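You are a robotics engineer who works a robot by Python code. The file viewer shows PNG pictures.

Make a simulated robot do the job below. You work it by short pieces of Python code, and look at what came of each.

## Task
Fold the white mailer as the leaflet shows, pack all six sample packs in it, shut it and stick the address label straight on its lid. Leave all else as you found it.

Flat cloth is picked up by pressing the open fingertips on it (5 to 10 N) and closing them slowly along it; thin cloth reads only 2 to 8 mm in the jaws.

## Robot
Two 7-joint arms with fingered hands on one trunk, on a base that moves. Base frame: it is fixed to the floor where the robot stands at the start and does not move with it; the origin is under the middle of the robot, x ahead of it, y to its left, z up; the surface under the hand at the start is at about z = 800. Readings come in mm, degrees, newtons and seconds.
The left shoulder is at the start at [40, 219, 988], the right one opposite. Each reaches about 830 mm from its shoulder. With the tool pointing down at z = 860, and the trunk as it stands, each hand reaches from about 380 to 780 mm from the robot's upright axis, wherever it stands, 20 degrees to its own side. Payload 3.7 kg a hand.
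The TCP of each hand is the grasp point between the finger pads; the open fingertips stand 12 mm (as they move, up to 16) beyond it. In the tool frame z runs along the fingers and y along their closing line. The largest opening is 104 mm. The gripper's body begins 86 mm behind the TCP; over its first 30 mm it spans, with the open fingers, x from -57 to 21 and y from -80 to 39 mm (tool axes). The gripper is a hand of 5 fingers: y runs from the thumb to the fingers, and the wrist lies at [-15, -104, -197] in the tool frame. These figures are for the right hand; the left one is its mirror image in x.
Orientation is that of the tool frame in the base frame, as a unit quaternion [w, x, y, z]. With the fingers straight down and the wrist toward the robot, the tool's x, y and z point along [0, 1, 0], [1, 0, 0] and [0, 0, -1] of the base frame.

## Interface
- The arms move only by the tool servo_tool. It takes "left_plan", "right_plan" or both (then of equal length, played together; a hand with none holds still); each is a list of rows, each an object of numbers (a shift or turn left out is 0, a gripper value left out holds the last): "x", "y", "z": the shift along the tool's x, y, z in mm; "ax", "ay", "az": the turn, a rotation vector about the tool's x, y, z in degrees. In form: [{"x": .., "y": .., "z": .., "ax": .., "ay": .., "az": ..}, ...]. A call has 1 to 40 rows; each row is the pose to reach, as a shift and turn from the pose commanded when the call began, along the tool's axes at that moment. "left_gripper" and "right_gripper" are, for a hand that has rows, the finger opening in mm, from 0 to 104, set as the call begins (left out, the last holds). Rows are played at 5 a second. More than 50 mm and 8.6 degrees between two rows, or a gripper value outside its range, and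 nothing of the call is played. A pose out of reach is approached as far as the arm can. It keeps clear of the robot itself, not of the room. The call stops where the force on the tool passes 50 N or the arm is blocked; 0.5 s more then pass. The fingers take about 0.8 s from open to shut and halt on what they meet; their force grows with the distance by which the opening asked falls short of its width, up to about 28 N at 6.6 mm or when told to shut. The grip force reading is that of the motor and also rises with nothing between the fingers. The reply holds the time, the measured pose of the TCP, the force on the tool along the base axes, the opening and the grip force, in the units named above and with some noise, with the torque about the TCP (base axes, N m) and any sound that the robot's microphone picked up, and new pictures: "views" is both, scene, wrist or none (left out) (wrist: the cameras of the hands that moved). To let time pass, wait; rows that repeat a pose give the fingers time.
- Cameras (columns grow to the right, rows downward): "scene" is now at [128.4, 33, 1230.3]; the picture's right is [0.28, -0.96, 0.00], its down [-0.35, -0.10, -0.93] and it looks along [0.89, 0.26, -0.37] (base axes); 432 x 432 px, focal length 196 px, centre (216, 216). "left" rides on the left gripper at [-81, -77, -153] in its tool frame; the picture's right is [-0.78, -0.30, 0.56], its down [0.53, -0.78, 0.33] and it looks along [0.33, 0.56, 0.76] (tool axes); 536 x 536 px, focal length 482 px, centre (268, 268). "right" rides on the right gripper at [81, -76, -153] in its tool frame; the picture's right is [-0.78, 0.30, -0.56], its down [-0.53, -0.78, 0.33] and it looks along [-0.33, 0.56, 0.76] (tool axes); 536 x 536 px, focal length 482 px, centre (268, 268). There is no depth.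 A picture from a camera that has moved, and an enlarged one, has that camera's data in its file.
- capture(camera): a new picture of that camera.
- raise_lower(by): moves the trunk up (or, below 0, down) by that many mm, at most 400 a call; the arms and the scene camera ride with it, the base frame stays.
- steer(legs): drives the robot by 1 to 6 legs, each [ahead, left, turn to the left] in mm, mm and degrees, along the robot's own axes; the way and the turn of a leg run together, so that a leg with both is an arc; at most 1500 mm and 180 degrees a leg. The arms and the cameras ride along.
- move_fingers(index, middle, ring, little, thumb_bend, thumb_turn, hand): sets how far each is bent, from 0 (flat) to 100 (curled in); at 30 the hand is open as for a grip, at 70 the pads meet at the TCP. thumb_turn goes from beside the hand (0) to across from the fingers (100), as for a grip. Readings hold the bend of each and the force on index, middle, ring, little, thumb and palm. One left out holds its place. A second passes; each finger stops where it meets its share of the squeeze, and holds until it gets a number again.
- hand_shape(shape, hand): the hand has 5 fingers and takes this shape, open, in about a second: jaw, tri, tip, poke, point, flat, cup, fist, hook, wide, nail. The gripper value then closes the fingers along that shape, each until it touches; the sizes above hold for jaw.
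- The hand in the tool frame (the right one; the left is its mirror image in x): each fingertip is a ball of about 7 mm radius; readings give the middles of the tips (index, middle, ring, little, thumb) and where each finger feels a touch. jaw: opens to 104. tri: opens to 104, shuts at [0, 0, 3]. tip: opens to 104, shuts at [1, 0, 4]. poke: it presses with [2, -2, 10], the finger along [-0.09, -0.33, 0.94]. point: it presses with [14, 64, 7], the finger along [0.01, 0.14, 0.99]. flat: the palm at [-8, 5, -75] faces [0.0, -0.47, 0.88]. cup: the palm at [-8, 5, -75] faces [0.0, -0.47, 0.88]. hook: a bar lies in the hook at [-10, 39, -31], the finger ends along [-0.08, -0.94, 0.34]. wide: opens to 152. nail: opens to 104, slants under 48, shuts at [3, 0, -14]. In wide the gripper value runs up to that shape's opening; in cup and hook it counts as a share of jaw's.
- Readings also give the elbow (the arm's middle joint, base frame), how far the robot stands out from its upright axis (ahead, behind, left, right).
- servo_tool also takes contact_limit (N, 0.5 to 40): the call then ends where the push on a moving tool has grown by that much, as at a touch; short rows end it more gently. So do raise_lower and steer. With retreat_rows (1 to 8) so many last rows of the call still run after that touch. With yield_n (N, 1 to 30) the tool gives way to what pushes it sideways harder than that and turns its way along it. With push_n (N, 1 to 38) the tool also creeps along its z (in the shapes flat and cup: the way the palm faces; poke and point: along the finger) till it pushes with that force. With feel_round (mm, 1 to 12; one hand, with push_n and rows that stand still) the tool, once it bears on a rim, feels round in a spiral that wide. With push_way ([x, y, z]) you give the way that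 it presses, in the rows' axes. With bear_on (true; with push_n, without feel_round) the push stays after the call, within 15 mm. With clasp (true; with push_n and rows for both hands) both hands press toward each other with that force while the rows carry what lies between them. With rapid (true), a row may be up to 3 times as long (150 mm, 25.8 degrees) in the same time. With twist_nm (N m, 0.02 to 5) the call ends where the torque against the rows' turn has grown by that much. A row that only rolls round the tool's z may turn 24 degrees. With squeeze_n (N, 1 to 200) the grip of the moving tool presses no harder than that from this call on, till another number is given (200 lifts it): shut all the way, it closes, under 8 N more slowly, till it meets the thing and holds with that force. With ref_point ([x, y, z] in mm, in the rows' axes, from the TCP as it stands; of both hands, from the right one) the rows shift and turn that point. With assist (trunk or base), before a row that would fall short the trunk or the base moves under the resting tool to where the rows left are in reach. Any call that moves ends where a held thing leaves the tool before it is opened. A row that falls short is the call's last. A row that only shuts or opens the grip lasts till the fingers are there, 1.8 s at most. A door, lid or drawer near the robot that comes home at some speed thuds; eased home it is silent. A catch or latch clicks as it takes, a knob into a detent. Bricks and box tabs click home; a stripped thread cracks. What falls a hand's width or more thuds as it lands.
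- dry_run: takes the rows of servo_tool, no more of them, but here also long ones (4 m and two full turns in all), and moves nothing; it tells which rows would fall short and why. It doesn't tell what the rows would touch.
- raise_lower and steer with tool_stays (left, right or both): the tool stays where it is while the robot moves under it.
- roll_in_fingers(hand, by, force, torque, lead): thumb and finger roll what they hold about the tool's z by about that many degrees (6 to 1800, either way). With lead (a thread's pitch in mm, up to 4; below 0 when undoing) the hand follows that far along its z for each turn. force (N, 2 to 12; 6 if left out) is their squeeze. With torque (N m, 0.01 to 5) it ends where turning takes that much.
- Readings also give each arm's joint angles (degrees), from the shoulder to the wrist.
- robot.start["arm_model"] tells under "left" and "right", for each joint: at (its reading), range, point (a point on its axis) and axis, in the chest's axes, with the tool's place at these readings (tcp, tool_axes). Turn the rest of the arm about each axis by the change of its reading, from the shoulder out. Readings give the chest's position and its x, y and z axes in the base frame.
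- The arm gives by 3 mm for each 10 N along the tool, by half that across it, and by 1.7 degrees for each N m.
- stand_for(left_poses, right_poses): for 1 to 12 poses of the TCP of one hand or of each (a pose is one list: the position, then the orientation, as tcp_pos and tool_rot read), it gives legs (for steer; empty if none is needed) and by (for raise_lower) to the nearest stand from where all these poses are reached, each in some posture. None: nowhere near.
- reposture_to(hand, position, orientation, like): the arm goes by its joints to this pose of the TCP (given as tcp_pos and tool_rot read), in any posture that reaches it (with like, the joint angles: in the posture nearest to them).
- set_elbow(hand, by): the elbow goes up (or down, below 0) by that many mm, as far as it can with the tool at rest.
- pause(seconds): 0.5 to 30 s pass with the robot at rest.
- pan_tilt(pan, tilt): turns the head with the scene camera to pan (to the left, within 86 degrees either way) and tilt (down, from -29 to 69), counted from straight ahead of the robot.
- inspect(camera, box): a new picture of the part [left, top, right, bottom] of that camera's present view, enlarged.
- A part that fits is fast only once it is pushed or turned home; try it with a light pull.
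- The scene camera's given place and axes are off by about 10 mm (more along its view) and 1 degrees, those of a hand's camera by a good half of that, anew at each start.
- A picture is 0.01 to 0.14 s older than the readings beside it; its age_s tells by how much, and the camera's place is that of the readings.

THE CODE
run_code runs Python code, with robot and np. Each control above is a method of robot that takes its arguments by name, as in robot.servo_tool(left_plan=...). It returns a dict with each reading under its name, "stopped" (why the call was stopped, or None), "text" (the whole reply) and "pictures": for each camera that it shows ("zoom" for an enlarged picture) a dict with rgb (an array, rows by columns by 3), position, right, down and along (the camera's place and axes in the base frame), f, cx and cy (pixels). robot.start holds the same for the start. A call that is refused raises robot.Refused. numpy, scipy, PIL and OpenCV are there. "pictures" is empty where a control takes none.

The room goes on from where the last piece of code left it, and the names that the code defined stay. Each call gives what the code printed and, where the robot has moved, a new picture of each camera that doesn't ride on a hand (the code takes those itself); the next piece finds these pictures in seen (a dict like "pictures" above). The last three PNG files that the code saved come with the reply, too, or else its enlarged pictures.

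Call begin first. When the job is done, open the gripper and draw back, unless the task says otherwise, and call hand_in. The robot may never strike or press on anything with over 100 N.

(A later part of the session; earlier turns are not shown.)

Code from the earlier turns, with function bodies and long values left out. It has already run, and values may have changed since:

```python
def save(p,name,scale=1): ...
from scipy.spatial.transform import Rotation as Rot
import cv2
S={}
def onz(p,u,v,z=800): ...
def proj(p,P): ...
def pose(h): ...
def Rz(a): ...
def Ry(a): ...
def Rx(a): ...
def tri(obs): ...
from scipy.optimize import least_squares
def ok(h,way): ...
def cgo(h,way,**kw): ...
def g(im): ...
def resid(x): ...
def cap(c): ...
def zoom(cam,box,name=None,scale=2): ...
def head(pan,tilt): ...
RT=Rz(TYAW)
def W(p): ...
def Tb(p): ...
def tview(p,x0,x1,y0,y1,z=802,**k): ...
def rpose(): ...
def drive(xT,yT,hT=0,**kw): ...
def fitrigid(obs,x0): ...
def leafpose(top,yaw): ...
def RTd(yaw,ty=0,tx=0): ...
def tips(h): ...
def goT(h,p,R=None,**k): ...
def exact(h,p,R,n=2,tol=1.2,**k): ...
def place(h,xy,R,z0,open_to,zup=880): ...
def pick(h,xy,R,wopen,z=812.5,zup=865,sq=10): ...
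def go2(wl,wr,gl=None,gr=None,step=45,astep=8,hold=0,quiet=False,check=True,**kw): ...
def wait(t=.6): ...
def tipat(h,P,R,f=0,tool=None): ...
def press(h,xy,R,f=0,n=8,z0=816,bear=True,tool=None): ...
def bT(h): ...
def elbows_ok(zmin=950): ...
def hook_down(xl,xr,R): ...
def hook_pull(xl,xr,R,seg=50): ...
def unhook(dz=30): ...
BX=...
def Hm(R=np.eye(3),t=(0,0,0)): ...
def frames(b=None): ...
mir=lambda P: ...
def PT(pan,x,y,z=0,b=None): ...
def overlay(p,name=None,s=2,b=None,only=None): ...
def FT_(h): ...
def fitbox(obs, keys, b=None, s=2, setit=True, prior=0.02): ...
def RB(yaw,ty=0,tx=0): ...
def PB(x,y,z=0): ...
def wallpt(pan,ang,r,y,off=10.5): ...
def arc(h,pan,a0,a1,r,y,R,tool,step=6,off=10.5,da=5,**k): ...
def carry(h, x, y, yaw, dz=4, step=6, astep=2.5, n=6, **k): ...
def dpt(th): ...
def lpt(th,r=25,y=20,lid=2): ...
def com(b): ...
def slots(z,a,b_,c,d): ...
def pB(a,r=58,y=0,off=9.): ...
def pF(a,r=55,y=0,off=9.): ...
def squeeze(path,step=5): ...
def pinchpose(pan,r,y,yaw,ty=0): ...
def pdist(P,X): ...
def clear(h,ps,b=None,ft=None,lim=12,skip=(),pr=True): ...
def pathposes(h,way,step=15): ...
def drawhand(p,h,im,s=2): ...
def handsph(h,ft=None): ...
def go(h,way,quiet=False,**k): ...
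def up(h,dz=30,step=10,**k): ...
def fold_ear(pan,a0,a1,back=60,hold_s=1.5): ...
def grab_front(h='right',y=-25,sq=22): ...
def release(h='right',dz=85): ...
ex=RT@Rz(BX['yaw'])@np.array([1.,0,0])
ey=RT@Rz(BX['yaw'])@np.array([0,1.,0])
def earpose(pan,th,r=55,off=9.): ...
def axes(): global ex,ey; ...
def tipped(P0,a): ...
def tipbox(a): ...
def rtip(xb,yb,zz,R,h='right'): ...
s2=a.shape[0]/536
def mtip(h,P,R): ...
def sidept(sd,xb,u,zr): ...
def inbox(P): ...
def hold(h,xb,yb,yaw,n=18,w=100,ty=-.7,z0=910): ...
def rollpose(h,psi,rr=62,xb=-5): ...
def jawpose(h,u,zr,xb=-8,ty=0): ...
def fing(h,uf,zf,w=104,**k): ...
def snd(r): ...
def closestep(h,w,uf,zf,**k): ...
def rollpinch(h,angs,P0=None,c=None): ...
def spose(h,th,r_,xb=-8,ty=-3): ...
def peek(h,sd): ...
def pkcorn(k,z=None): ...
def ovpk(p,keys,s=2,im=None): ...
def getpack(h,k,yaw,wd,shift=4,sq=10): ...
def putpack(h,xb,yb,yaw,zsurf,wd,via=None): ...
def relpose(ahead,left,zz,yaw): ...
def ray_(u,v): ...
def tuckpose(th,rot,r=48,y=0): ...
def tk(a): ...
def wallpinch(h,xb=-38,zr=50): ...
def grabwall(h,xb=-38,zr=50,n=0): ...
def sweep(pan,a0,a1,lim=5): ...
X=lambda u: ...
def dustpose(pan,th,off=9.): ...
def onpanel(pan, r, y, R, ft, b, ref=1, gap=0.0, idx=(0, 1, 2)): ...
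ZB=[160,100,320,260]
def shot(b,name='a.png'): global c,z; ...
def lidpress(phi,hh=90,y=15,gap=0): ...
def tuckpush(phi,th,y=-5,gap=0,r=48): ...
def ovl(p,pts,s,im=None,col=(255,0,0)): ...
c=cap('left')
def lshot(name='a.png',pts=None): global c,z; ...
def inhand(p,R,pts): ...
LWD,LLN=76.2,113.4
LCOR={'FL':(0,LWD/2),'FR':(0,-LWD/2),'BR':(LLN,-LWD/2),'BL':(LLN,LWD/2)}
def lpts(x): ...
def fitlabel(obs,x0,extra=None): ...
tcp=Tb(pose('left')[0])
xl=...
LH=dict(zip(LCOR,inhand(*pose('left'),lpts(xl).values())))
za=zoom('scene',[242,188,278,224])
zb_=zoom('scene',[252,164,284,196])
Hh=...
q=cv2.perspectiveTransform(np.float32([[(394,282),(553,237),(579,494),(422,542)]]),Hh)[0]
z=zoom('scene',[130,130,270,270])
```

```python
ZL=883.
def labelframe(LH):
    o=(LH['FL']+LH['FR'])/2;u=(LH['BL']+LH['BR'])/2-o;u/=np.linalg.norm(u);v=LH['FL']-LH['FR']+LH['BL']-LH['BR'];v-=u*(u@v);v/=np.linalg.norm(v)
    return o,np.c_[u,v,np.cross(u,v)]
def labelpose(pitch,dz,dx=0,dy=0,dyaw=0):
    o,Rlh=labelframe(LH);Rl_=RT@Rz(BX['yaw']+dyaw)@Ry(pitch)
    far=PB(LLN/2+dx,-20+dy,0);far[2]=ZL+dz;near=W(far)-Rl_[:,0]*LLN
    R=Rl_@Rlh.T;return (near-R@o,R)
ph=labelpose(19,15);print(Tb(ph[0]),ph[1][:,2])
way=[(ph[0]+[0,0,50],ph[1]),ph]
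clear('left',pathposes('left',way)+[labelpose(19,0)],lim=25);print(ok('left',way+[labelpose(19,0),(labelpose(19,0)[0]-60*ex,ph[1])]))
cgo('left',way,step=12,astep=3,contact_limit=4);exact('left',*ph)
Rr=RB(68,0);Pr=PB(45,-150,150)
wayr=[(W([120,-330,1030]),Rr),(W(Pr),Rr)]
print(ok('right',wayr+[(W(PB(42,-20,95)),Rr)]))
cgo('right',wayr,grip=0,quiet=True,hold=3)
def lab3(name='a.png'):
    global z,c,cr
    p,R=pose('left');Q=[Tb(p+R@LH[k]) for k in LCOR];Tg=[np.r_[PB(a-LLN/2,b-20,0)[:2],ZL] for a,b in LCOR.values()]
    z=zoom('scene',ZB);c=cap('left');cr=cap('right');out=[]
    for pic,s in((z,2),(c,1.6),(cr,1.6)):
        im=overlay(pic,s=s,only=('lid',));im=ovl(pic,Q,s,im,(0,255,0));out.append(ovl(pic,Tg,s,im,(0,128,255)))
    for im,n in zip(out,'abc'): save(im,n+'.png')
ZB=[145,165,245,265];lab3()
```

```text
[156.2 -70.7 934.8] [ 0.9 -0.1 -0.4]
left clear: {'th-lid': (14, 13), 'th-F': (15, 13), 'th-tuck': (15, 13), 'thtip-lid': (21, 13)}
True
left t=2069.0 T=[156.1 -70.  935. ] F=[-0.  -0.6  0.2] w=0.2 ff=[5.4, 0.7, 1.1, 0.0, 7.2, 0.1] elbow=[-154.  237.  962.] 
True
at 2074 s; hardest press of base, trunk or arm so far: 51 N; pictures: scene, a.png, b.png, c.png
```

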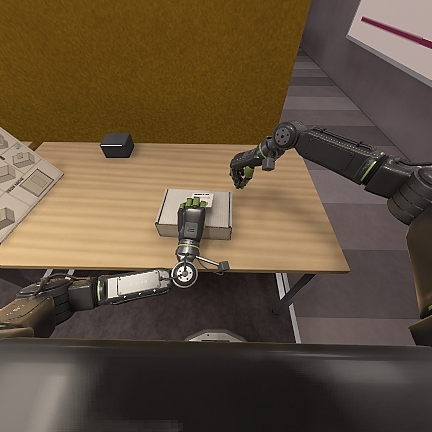

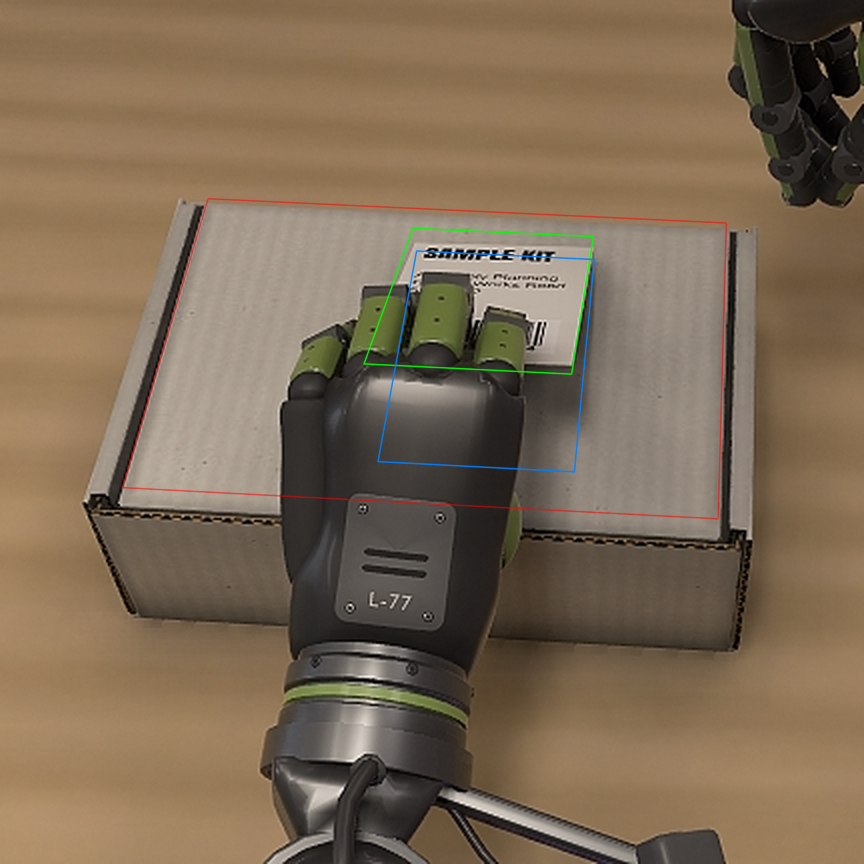

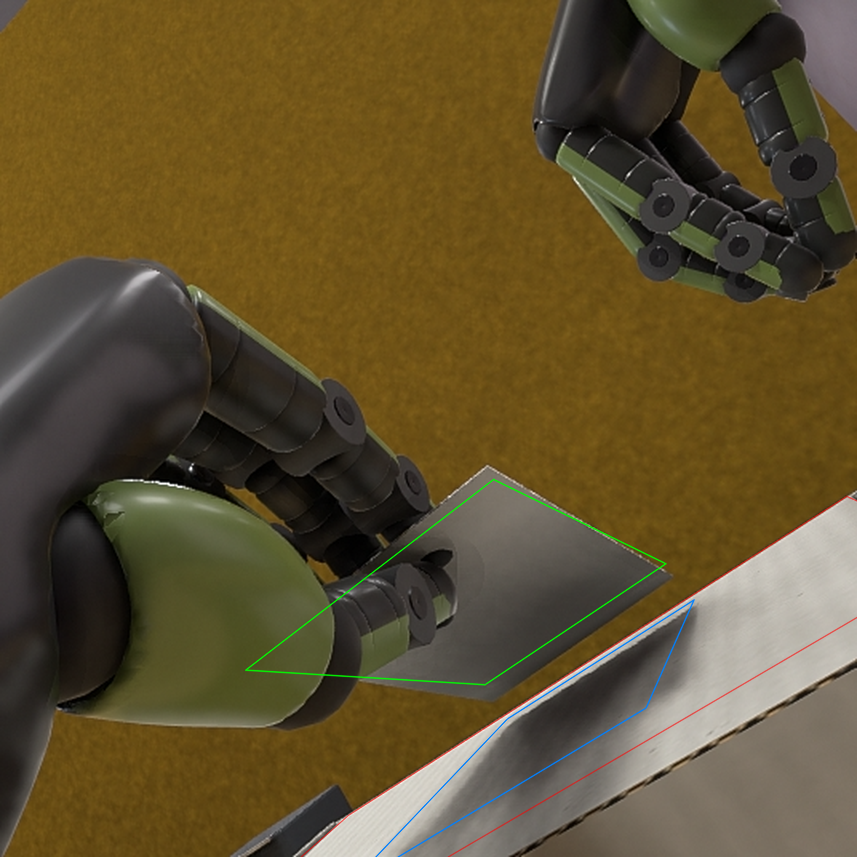

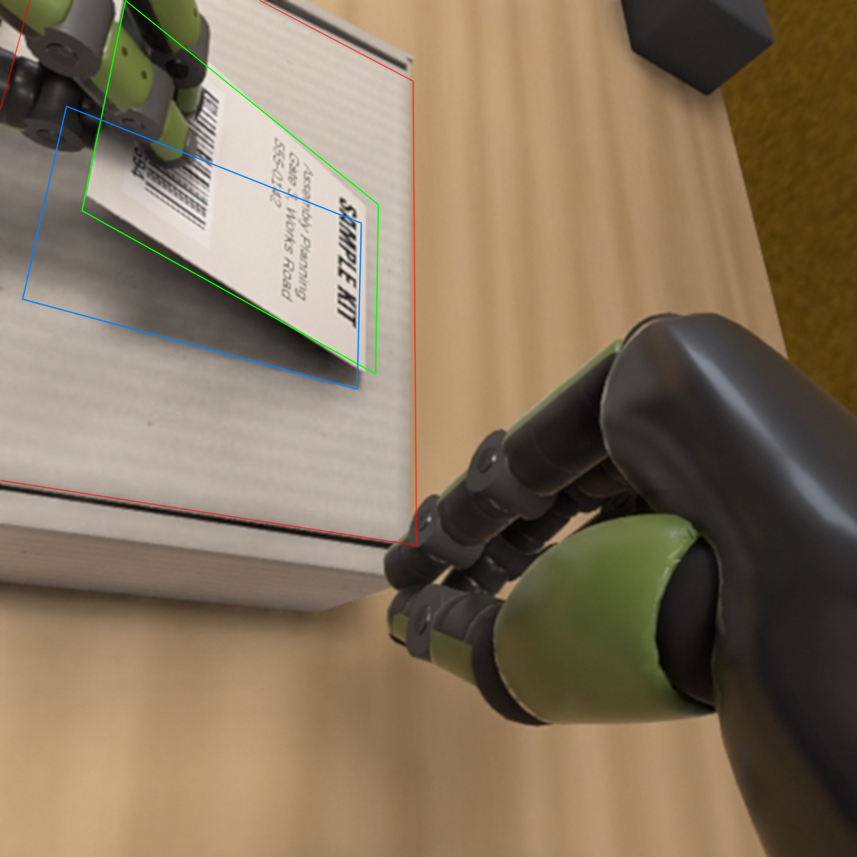

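```python
p,R=pose('left');o,Rlh=labelframe(LH);x0=np.r_[Tb(p+R@o),BX['yaw'],22,0]
xl=fitlabel([(z,'BL',414,243,2),(z,'BR',595,248,2),(z,'FR',573,366,2),(c,'FR',488,466,1.6),(c,'BR',672,575,1.6),(c,'BL',494,702,1.6),(cr,'FR',88,196,1.6),(cr,'BR',365,372,1.6),(cr,'BL',366,206,1.6)],x0)
print({k:inbox(v).round(1) for k,v in lpts(xl).items()})
LH=dict(zip(LCOR,inhand(*pose('left'),lpts(xl).values())));print({k:v.round(1) for k,v in LH.items()})
for pitch in(18,20,22):
    ph=labelpose(pitch,0);print(pitch,Tb(ph[0]),np.degrees(np.arcsin(-ph[1][2,2])));clear('left',[ph],lim=15)
print(S['left_fingertips'])
```

```text
label [144.5 -65.8 936.9  -2.9  23.2  -1.7] res [0.4 1.  0.7 1.2 0.2 1.2 1.4 1.4 1.3]
{'FL': array([-50.6,  19.1, 133.4]), 'FR': array([-50.1, -57.1, 135.5]), 'BR': array([ 54.1, -57.7,  90.7]), 'BL': array([53.6, 18.5, 88.6])}
{'FL': array([ 41.6,  -5.7, -11.7]), 'FR': array([-34.2,   2.5, -13.3]), 'BR': array([-37. ,  -1.3, 100. ]), 'BL': array([ 38.8,  -9.5, 101.6])}
18 [155.8 -70.9 915.7] 15.932331787637178
left clear: {'th-lid': (6, 0), 'th-tuck': (7, 0), 'th-F': (8, 0)}
20 [157.  -71.  919.1] 17.931856281254223
left clear: {'th-lid': (10, 0), 'th-tuck': (11, 0), 'th-F': (12, 0)}
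22 [158.3 -71.  922.3] 19.931369906397414
left clear: {'th-lid': (15, 0)}
[[-5.3, 5.3, 3.7], [11.2, 5.7, 3.7], [26.3, 3.2, 0.8], [41.9, 2.2, -12.3], [-0.9, -6.0, 3.1]]
at 2074 s; hardest press of base, trunk or arm so far: 51 N; pictures: none, as the robot has not moved
```

```python
ph=labelpose(19.5,5)
r=go('left',ph,step=3,astep=1.5,contact_limit=3);exact('left',*ph,tol=.8)
lab3()
```

```text
left t=2075.5 T=[156.3 -71.4 924. ] F=[0.3 0.1 0.3] w=0.2 ff=[4.9, 1.2, 0.6, 0.1, 6.8, 0.1] elbow=[-157.  231.  956.]
at 2076 s; hardest press of base, trunk or arm so far: 51 N; pictures: scene, a.png, b.png, c.png
```

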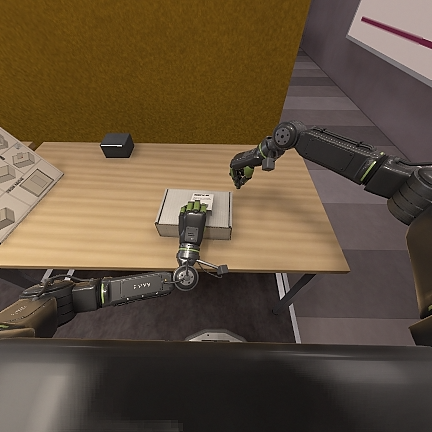

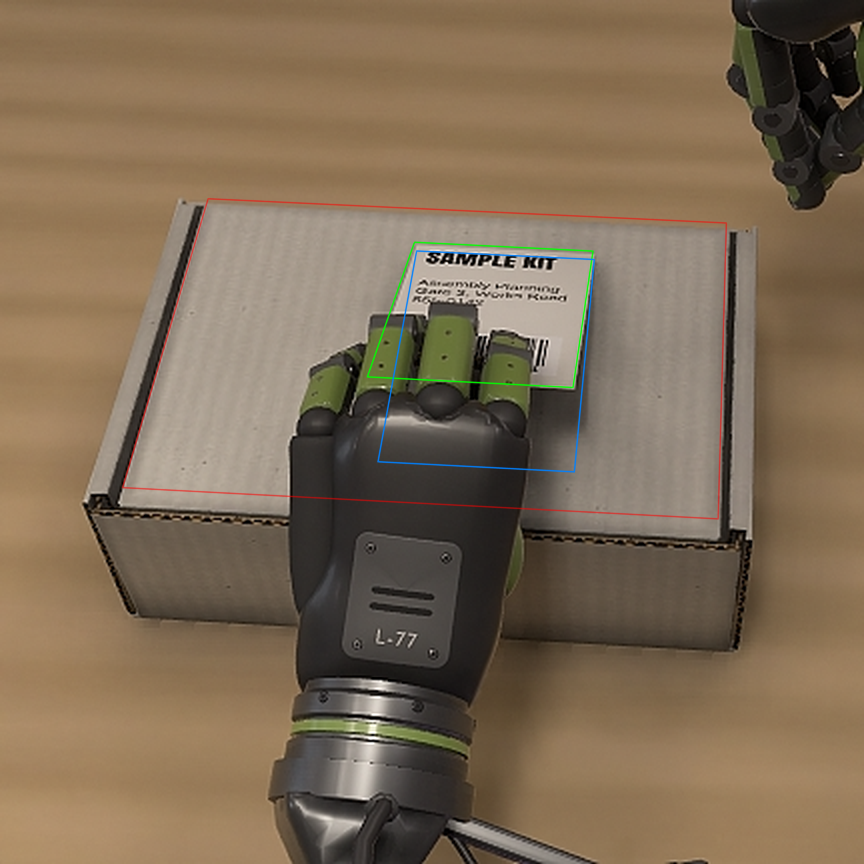

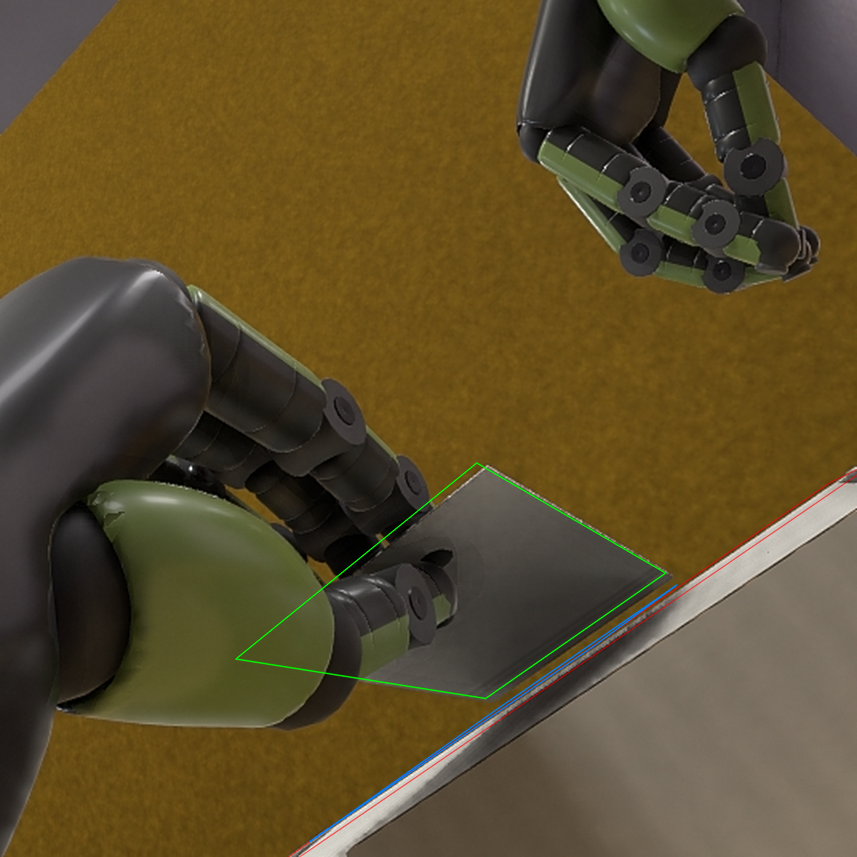

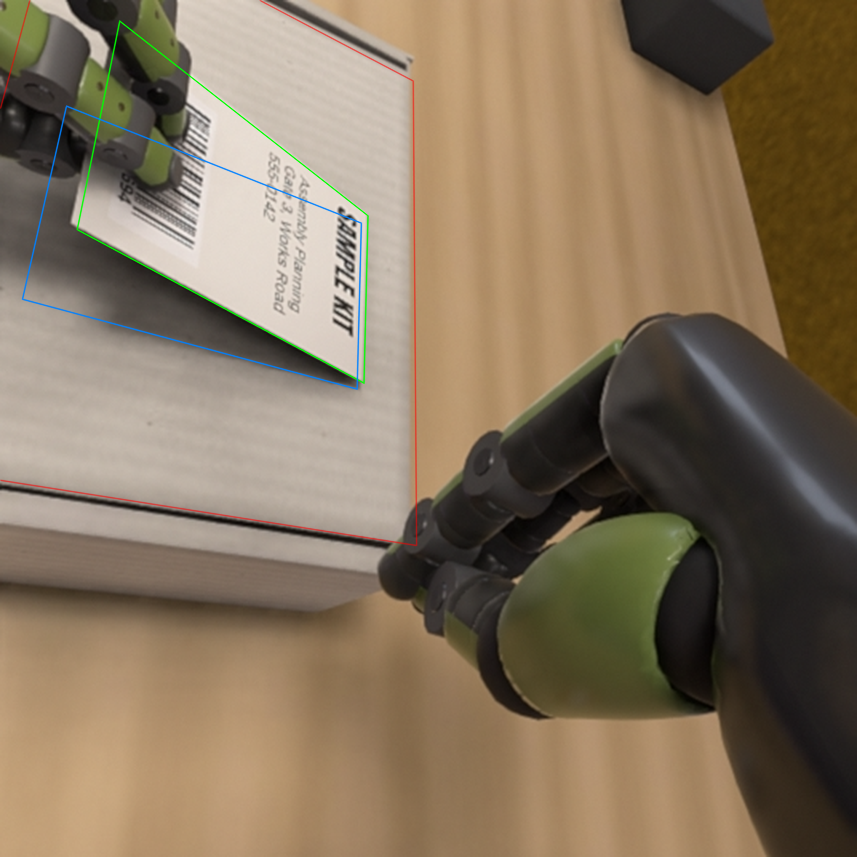

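```python
p,R=pose('right');go('right',(p,R),grip=14,hold=4,quiet=True)
for dz in(2,0,-2,-4):
    ph=labelpose(19.5,dz,dx=-0.1*max(0,-dz));r=go('left',ph,step=1,astep=1.5,contact_limit=3,hold=1);print(snd(r))
    if r['stopped']: break
lab3()
```

```text
left t=2079.4 T=[156.2 -73.1 919.3] F=[-0.6  0.6 -0.2] w=0.2 ff=[5.0, 1.2, 0.6, 0.1, 6.8, 0.1] elbow=[-153.  230.  954.] 
[]
left t=2080.4 T=[156.7 -69.5 917.8] F=[ 0.3 -0.5 -0.4] w=0.2 ff=[5.0, 1.2, 0.6, 0.0, 6.9, 0.0] elbow=[-155.  231.  959.] 
[]
left t=2081.4 T=[157.5 -72.4 917. ] F=[ 0.6 -0.1 -0.2] w=0.2 ff=[5.0, 1.4, 0.6, 0.0, 6.9, 0.1] elbow=[-155.  230.  960.] 
[]
left t=2082.6 T=[155.3 -69.2 913.4] F=[ 0.1 -0.2  0. ] w=0.2 ff=[5.2, 1.2, 0.6, 0.0, 6.9, 0.0] elbow=[-152.  230.  958.] 
[]
at 2083 s; hardest press of base, trunk or arm so far: 51 N; pictures: scene, a.png, b.png, c.png
```

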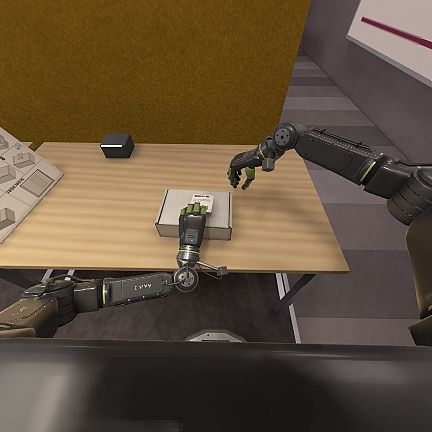

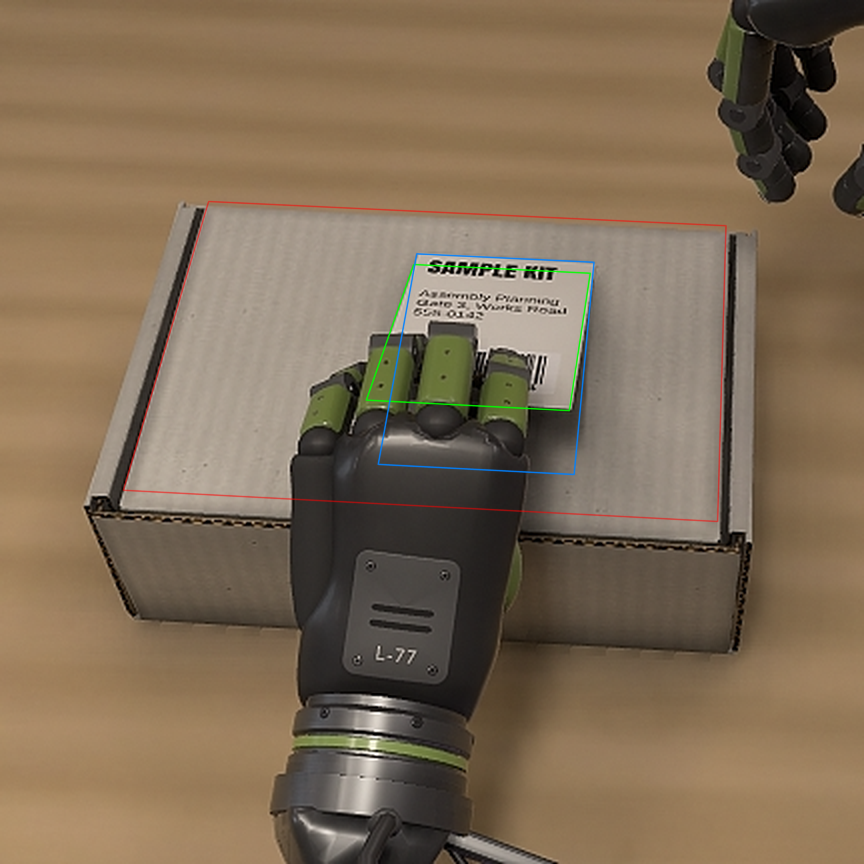

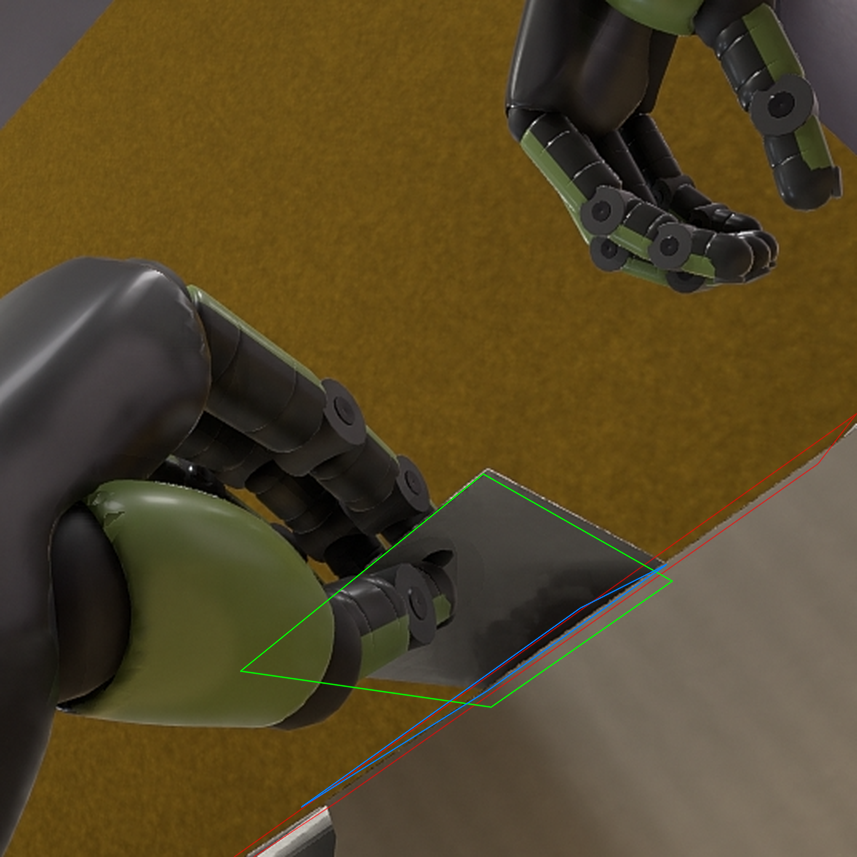

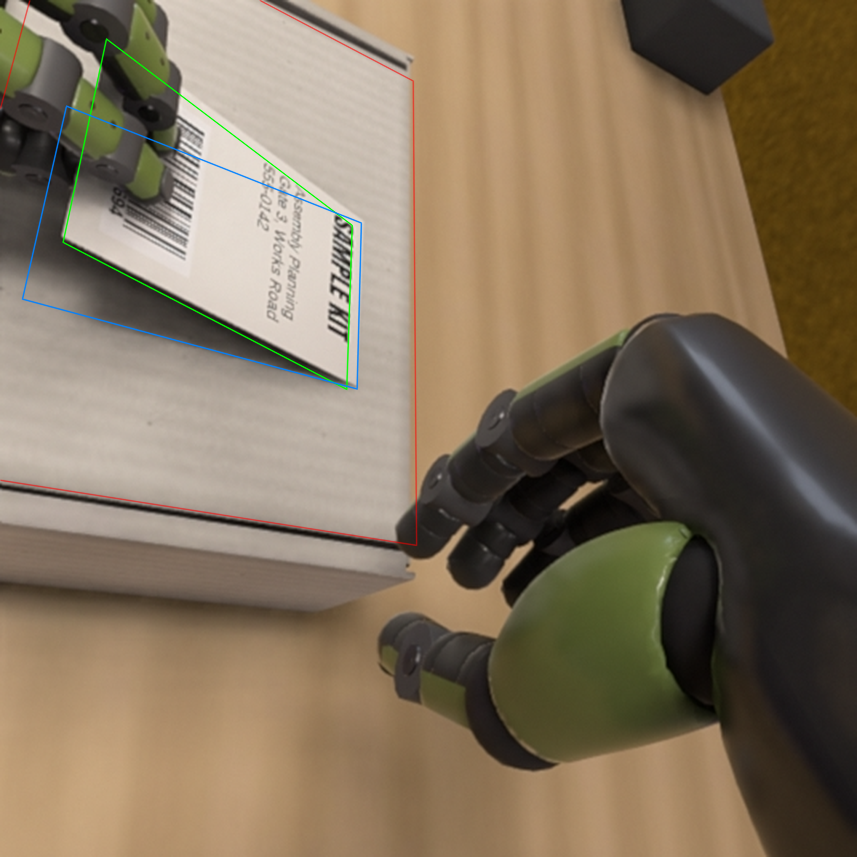

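```python
p0,R0=labelpose(19.5,-4,dx=-.4);P0=inbox(Tb(p0));print(P0)
far=np.array([LLN/2,0,ZL-802.5]);h0=P0[2]-far[2];dd=np.hypot(far[0]-P0[0],h0)
def flat(s):
    hh=h0+(20-h0)*s;Q=Rot.from_rotvec(np.radians(11*s)*ey).as_matrix()
    return (W(PB(far[0]-np.sqrt(dd**2-hh**2),P0[1],far[2]+hh)),Q@R0)
clear('left',[flat(s) for s in(0,.25,.5,.75,1)],b=dict(BX,lid=90),lim=8)
r=go('left',[flat(s) for s in(.25,.5,.75,1)],step=1.5,astep=1.5,contact_limit=3,hold=2)
Rr=RB(72,0);ftr=np.array(S['right_fingertips']);print(ftr)
def rpress(xb,yb,zz): 
    P=PB(xb,yb,0);P[2]=zz;return tipat('right',P,Rr,f=0)
cgo('right',rpress(34,-14,ZL+45),step=20,quiet=True)
print([inbox(t).round() for t in tips('right')])
lab3()
```

```text
[-38.3 -23.6 111.7]
left clear: {'th-lid': (-3, 4), 'thtip-lid': (1, 4), 'th-tuck': (2, 4), 'th-F': (3, 4)}
left t=2084.8 T=[154.8 -71.8 904.8] F=[ 0.9  0.6 -0.2] w=0.2 ff=[6.6, 2.0, 0.3, 0.0, 8.4, 0.1] elbow=[-156.  238.  961.] 
[[  6.7  14.4   3.9]
 [-11.2  13.9   4. ]
 [-27.7  13.7  -0.1]
 [-42.6  17.  -11.9]
 [ -0.2 -14.2   3.2]]
[array([ 36., -14., 128.]), array([ 53., -20., 128.]), array([ 69., -26., 132.]), array([ 84., -27., 144.]), array([ 34., -44., 129.])]
at 2087 s; hardest press of base, trunk or arm so far: 51 N; pictures: scene, a.png, b.png, c.png
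```

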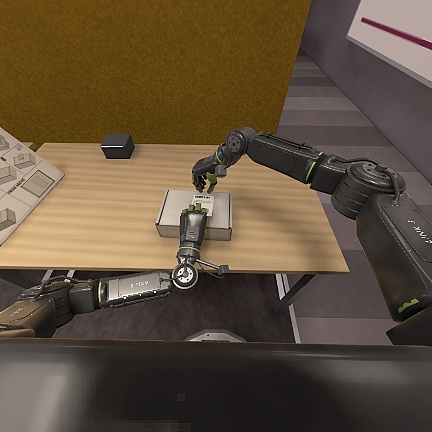

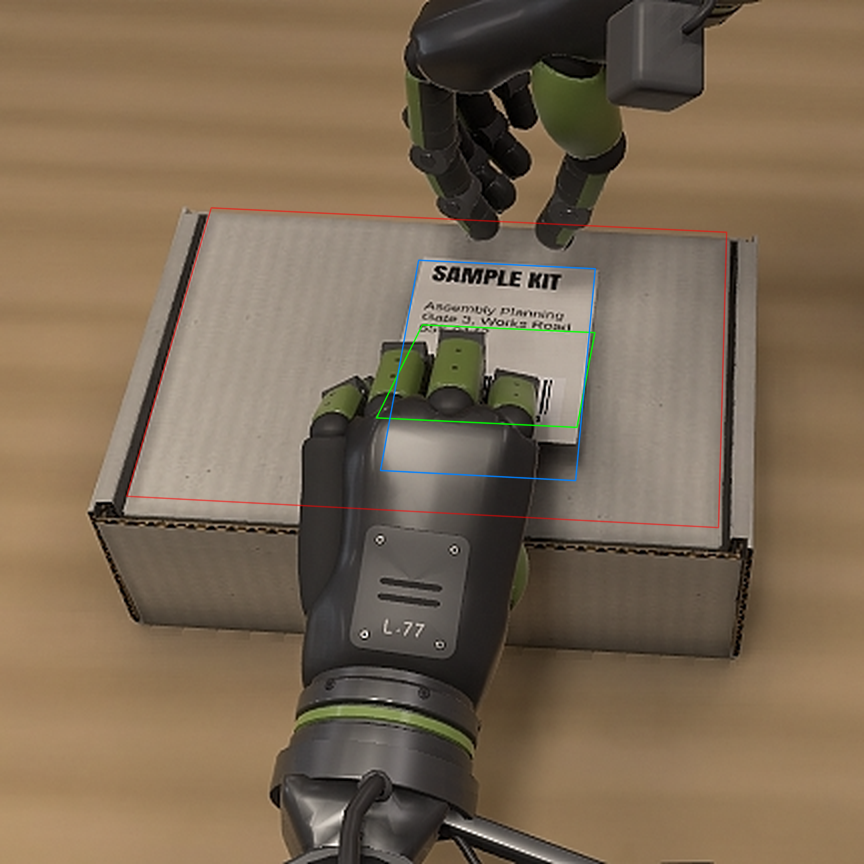

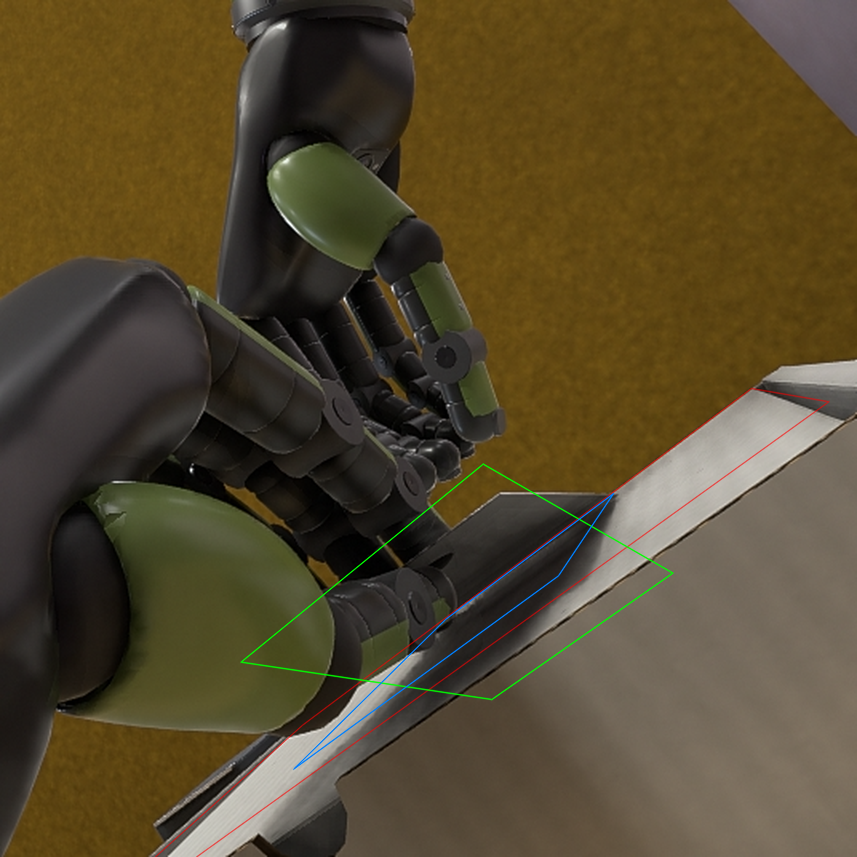

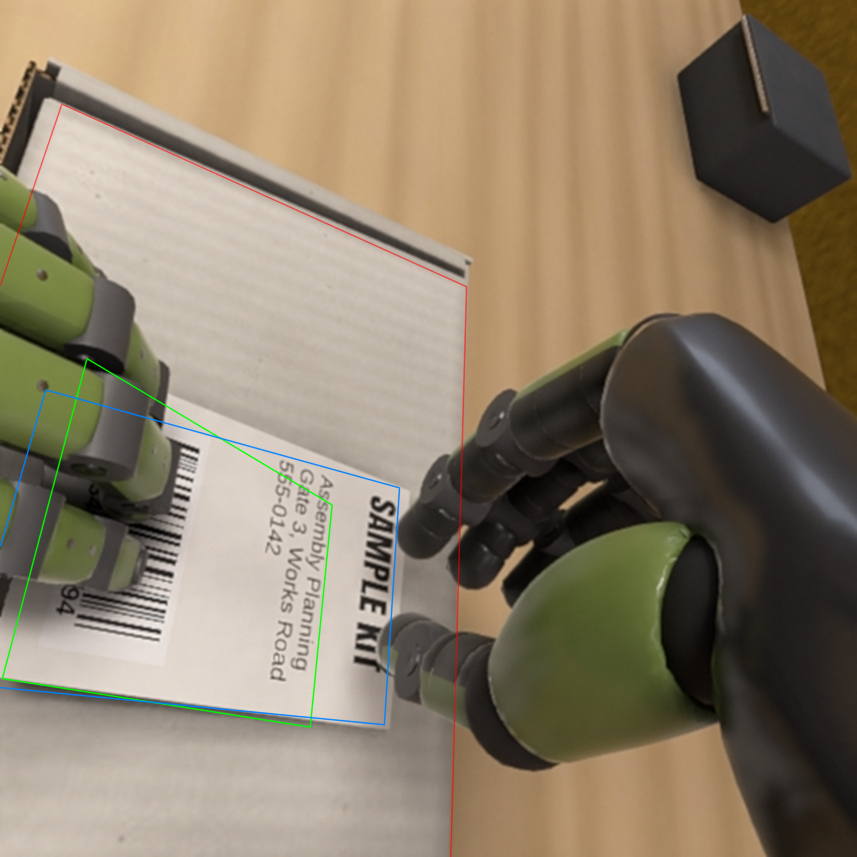

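```python
zs=zoom('scene',[175,180,235,240]);save(zs,'a.png',2)
zr=zoom('right',[180,130,340,470]);save(zr,'b.png',2)
```

```text
at 2087 s; hardest press of base, trunk or arm so far: 51 N; pictures: a.png, b.png
```

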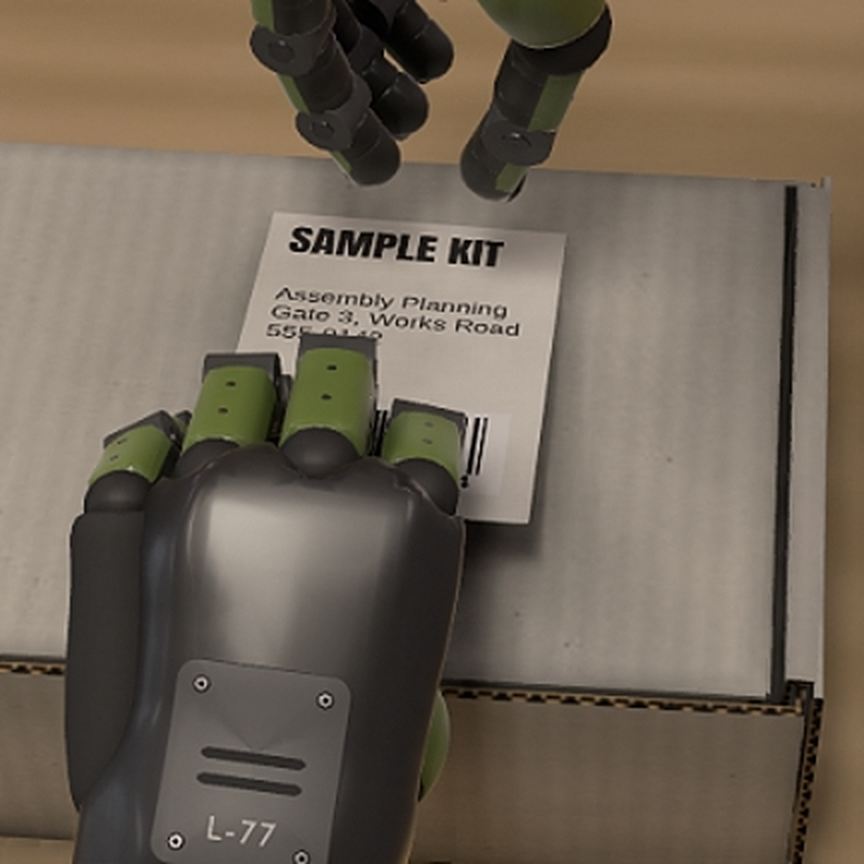

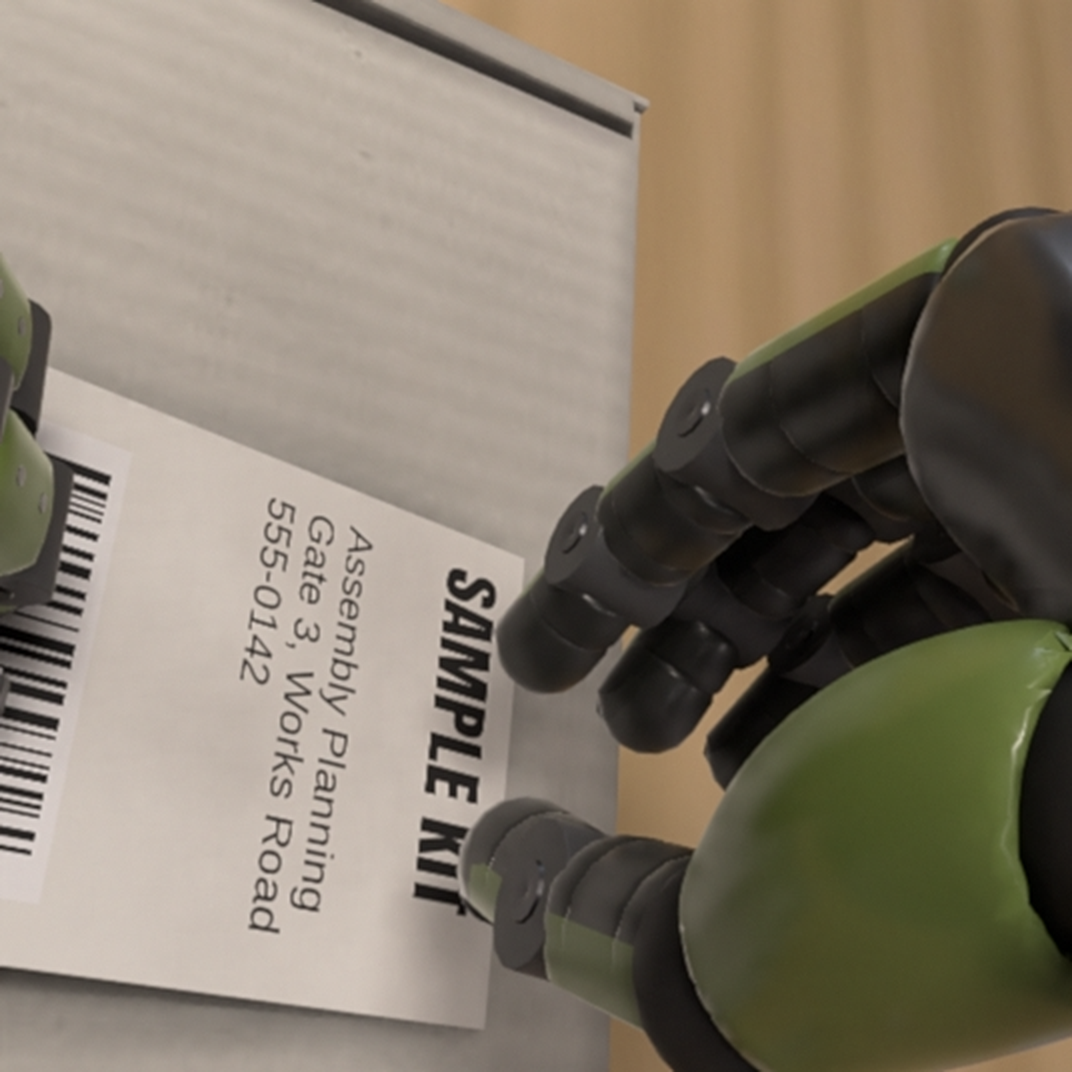

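```python
def onlid(p,u,v,s=2,zz=ZL): return inbox(Tb(onz(p,u/s,v/s,zz)))[:2]
for nm,pic,pts in(('scene',zs,dict(BL=(274,211),BR=(567,233),b1=(0,143),b2=(786,184),f1=(0,651),f2=(770,696))),('right',zr,dict(BL=(525,559),BR=(483,1028),b1=(639,140),b2=(610,1060),l1=(318,2),l2=(632,138)))):
    q={k:onlid(pic,*v) for k,v in pts.items()};print(nm,{k:v.round(1) for k,v in q.items()})
    ang=lambda a,b:np.degrees(np.arctan2(-(q[a]-q[b])[0],(q[a]-q[b])[1]))
    print('label',ang('BL','BR').round(2),'back',ang('b1','b2').round(2),'front',ang('f1','f2').round(2) if 'f1' in q else '')
t_=tri([(zs,274/2,211/2),(zr,525/2,559/2)]);print(inbox(Tb(t_[0])),t_[1]);t_=tri([(zs,567/2,233/2),(zr,483/2,1028/2)]);print(inbox(Tb(t_[0])),t_[1])
```

```text
scene {'BL': array([59.2, 16.3]), 'BR': array([ 56.4, -59.9]), 'b1': array([79.1, 91.7]), 'b2': array([  77.8, -115.8]), 'f1': array([-83.2,  60.8]), 'f2': array([ -84.3, -115.1])}
label -2.1 back -0.37 front -0.35
right {'BL': array([61.1, 17.9]), 'BR': array([ 58.4, -59.3]), 'b1': array([ 83.4, 117.4]), 'b2': array([ 82.5, -62.3]), 'l1': array([  9. , 115.3]), 'l2': array([ 81.5, 117.1])}
label -2.0 back -0.27 front 
[60.7 17.2 80. ] [1.9, 2.7]
[ 61.8 -59.2  74.9] [0.6, 1.0]
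at 2087 s; hardest press of base, trunk or arm so far: 51 N; pictures: none, as the robot has not moved
```

```python
p1,R1=flat(1);cc=W(PB(58,-21,ZL-802.5));Q=Rz(1.8)
p2=cc+Q@(p1-cc)-3*ex+0.7*ey+[0,0,.5];R2=Q@R1
r=go('left',(p2,R2),step=1,astep=.6,contact_limit=3,hold=3)
zs=zoom('scene',[175,180,235,240]);save(zs,'a.png',2)
zr=zoom('right',[180,130,340,470]);save(zr,'b.png',2)
```

```text
left t=2088.4 T=[150.4 -71.  902.8] F=[0.5 0.2 0. ] w=0.2 ff=[6.3, 1.9, 0.2, 0.0, 7.9, 0.1] elbow=[-161.  232.  959.]
at 2088 s; hardest press of base, trunk or arm so far: 51 N; pictures: scene, a.png, b.png
```

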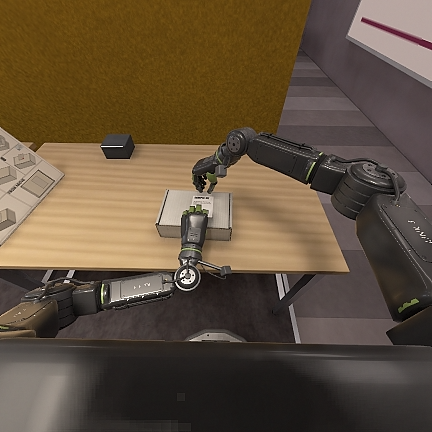

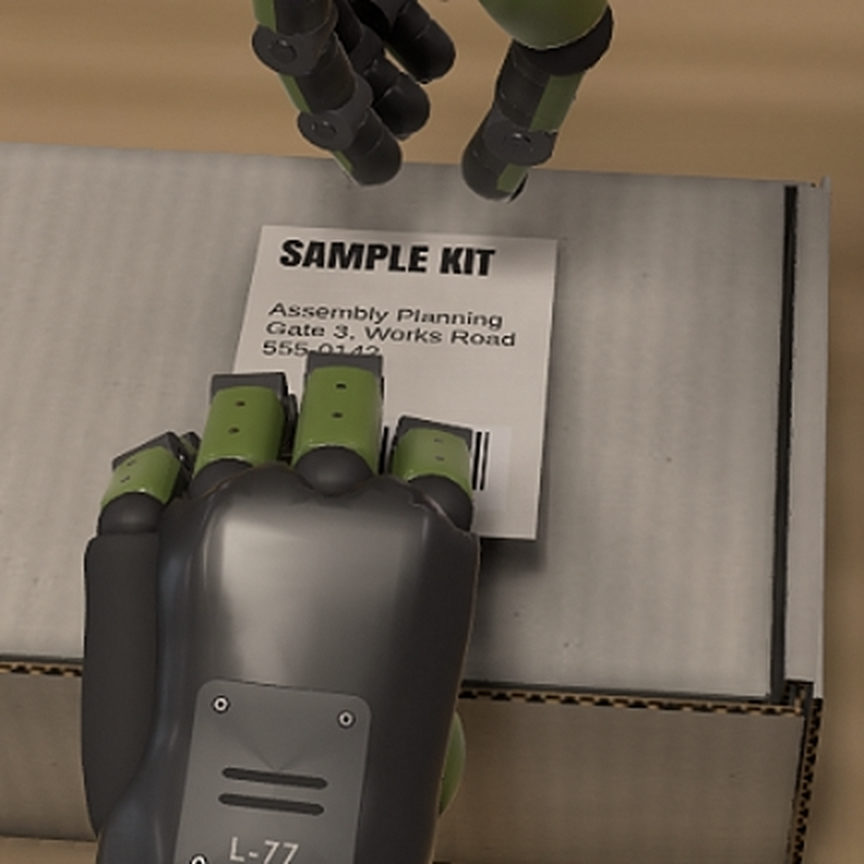

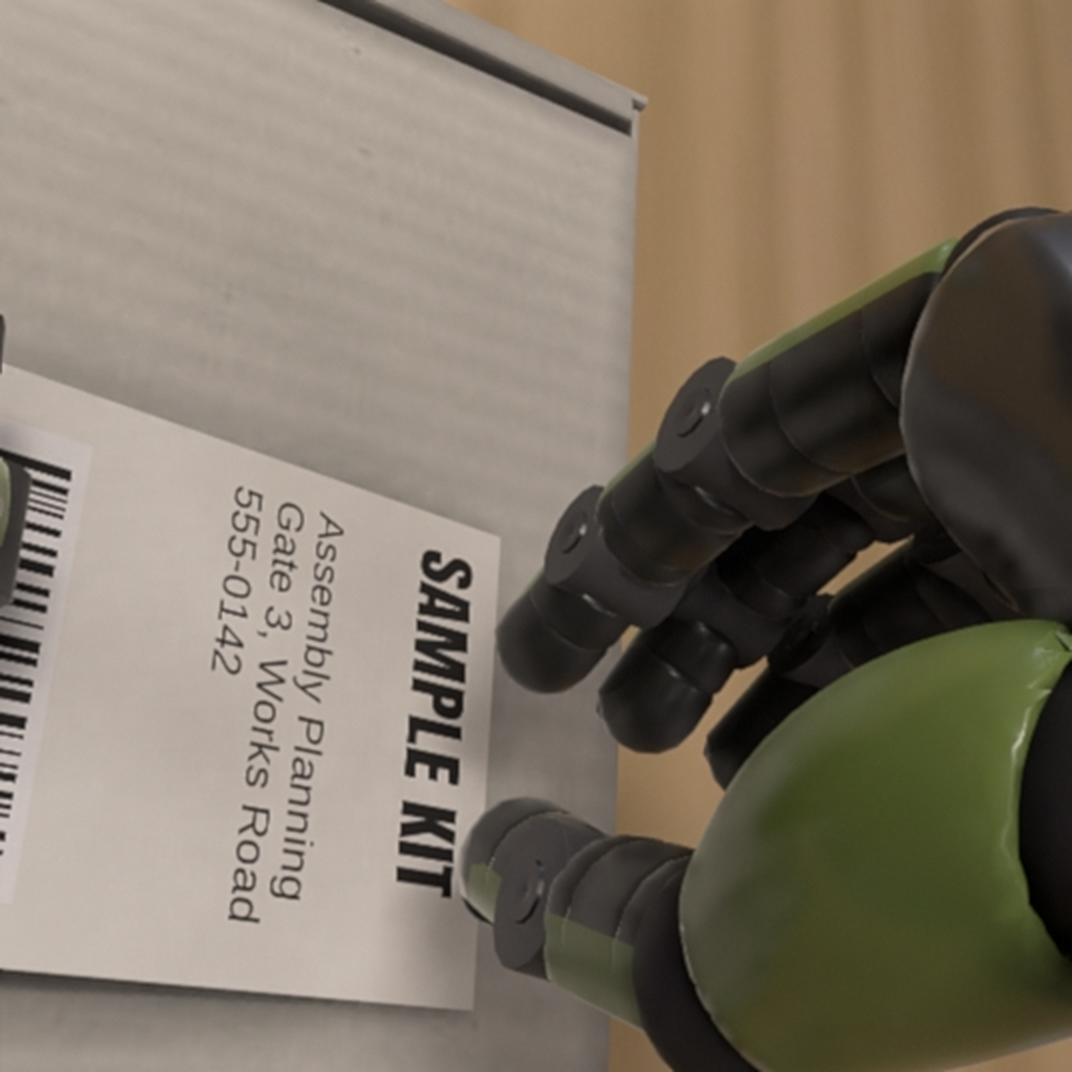

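```python
A=[]
for nm,pic,pts in(('scene',zs,dict(BL=(262,225),BR=(557,239),b1=(0,143),b2=(786,184))),('right',zr,dict(BL=(501,538),BR=(472,1009),b1=(638,138),b2=(609,1060)))):
    q={k:onlid(pic,*v) for k,v in pts.items()};print(nm,{k:v.round(1) for k,v in q.items()})
    A.append(ang('BL','BR')-ang('b1','b2'))
print(A)
if max(np.abs(A))<.8:
    r=go('right',rpress(31,-6,ZL+22),step=6,contact_limit=2,quiet=True)
    r=go('right',rpress(31,-6,ZL+4),step=1,contact_limit=1.5)
    print([inbox(t).round() for t in tips('right')])
    zs=zoom('scene',[175,180,235,240]);save(zs,'a.png',2);save(cap('right'),'b.png',1.6);save(cap('left'),'c.png',1.6)
```

```text
scene {'BL': array([54.1, 18.8]), 'BR': array([ 54.1, -57.4]), 'b1': array([79.1, 91.7]), 'b2': array([  77.8, -115.8])}
right {'BL': array([56.1, 20.2]), 'BR': array([ 56.4, -57. ]), 'b1': array([ 83.3, 117.4]), 'b2': array([ 82.4, -62.5])}
[np.float64(0.43637168210026095), np.float64(0.46622250524643893)]
right t=2092.6 T=[226.7 -73.2 902.4] F=[ 1.5 -0.3  0.2] w=14.1 ff=[0.1, 0.1, 0.1, 0.1, 1.1, 0.1] elbow=[   6. -389. 1140.] stopped in row 11 (right hand): the force on the tool changed by as much as was asked; the commanded
[array([30., -7., 96.]), array([ 47., -13.,  96.]), array([ 63., -18., 100.]), array([ 78., -20., 111.]), array([ 28., -37.,  97.])]
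at 2093 s; hardest press of base, trunk or arm so far: 51 N; pictures: scene, a.png, b.png, c.png
```

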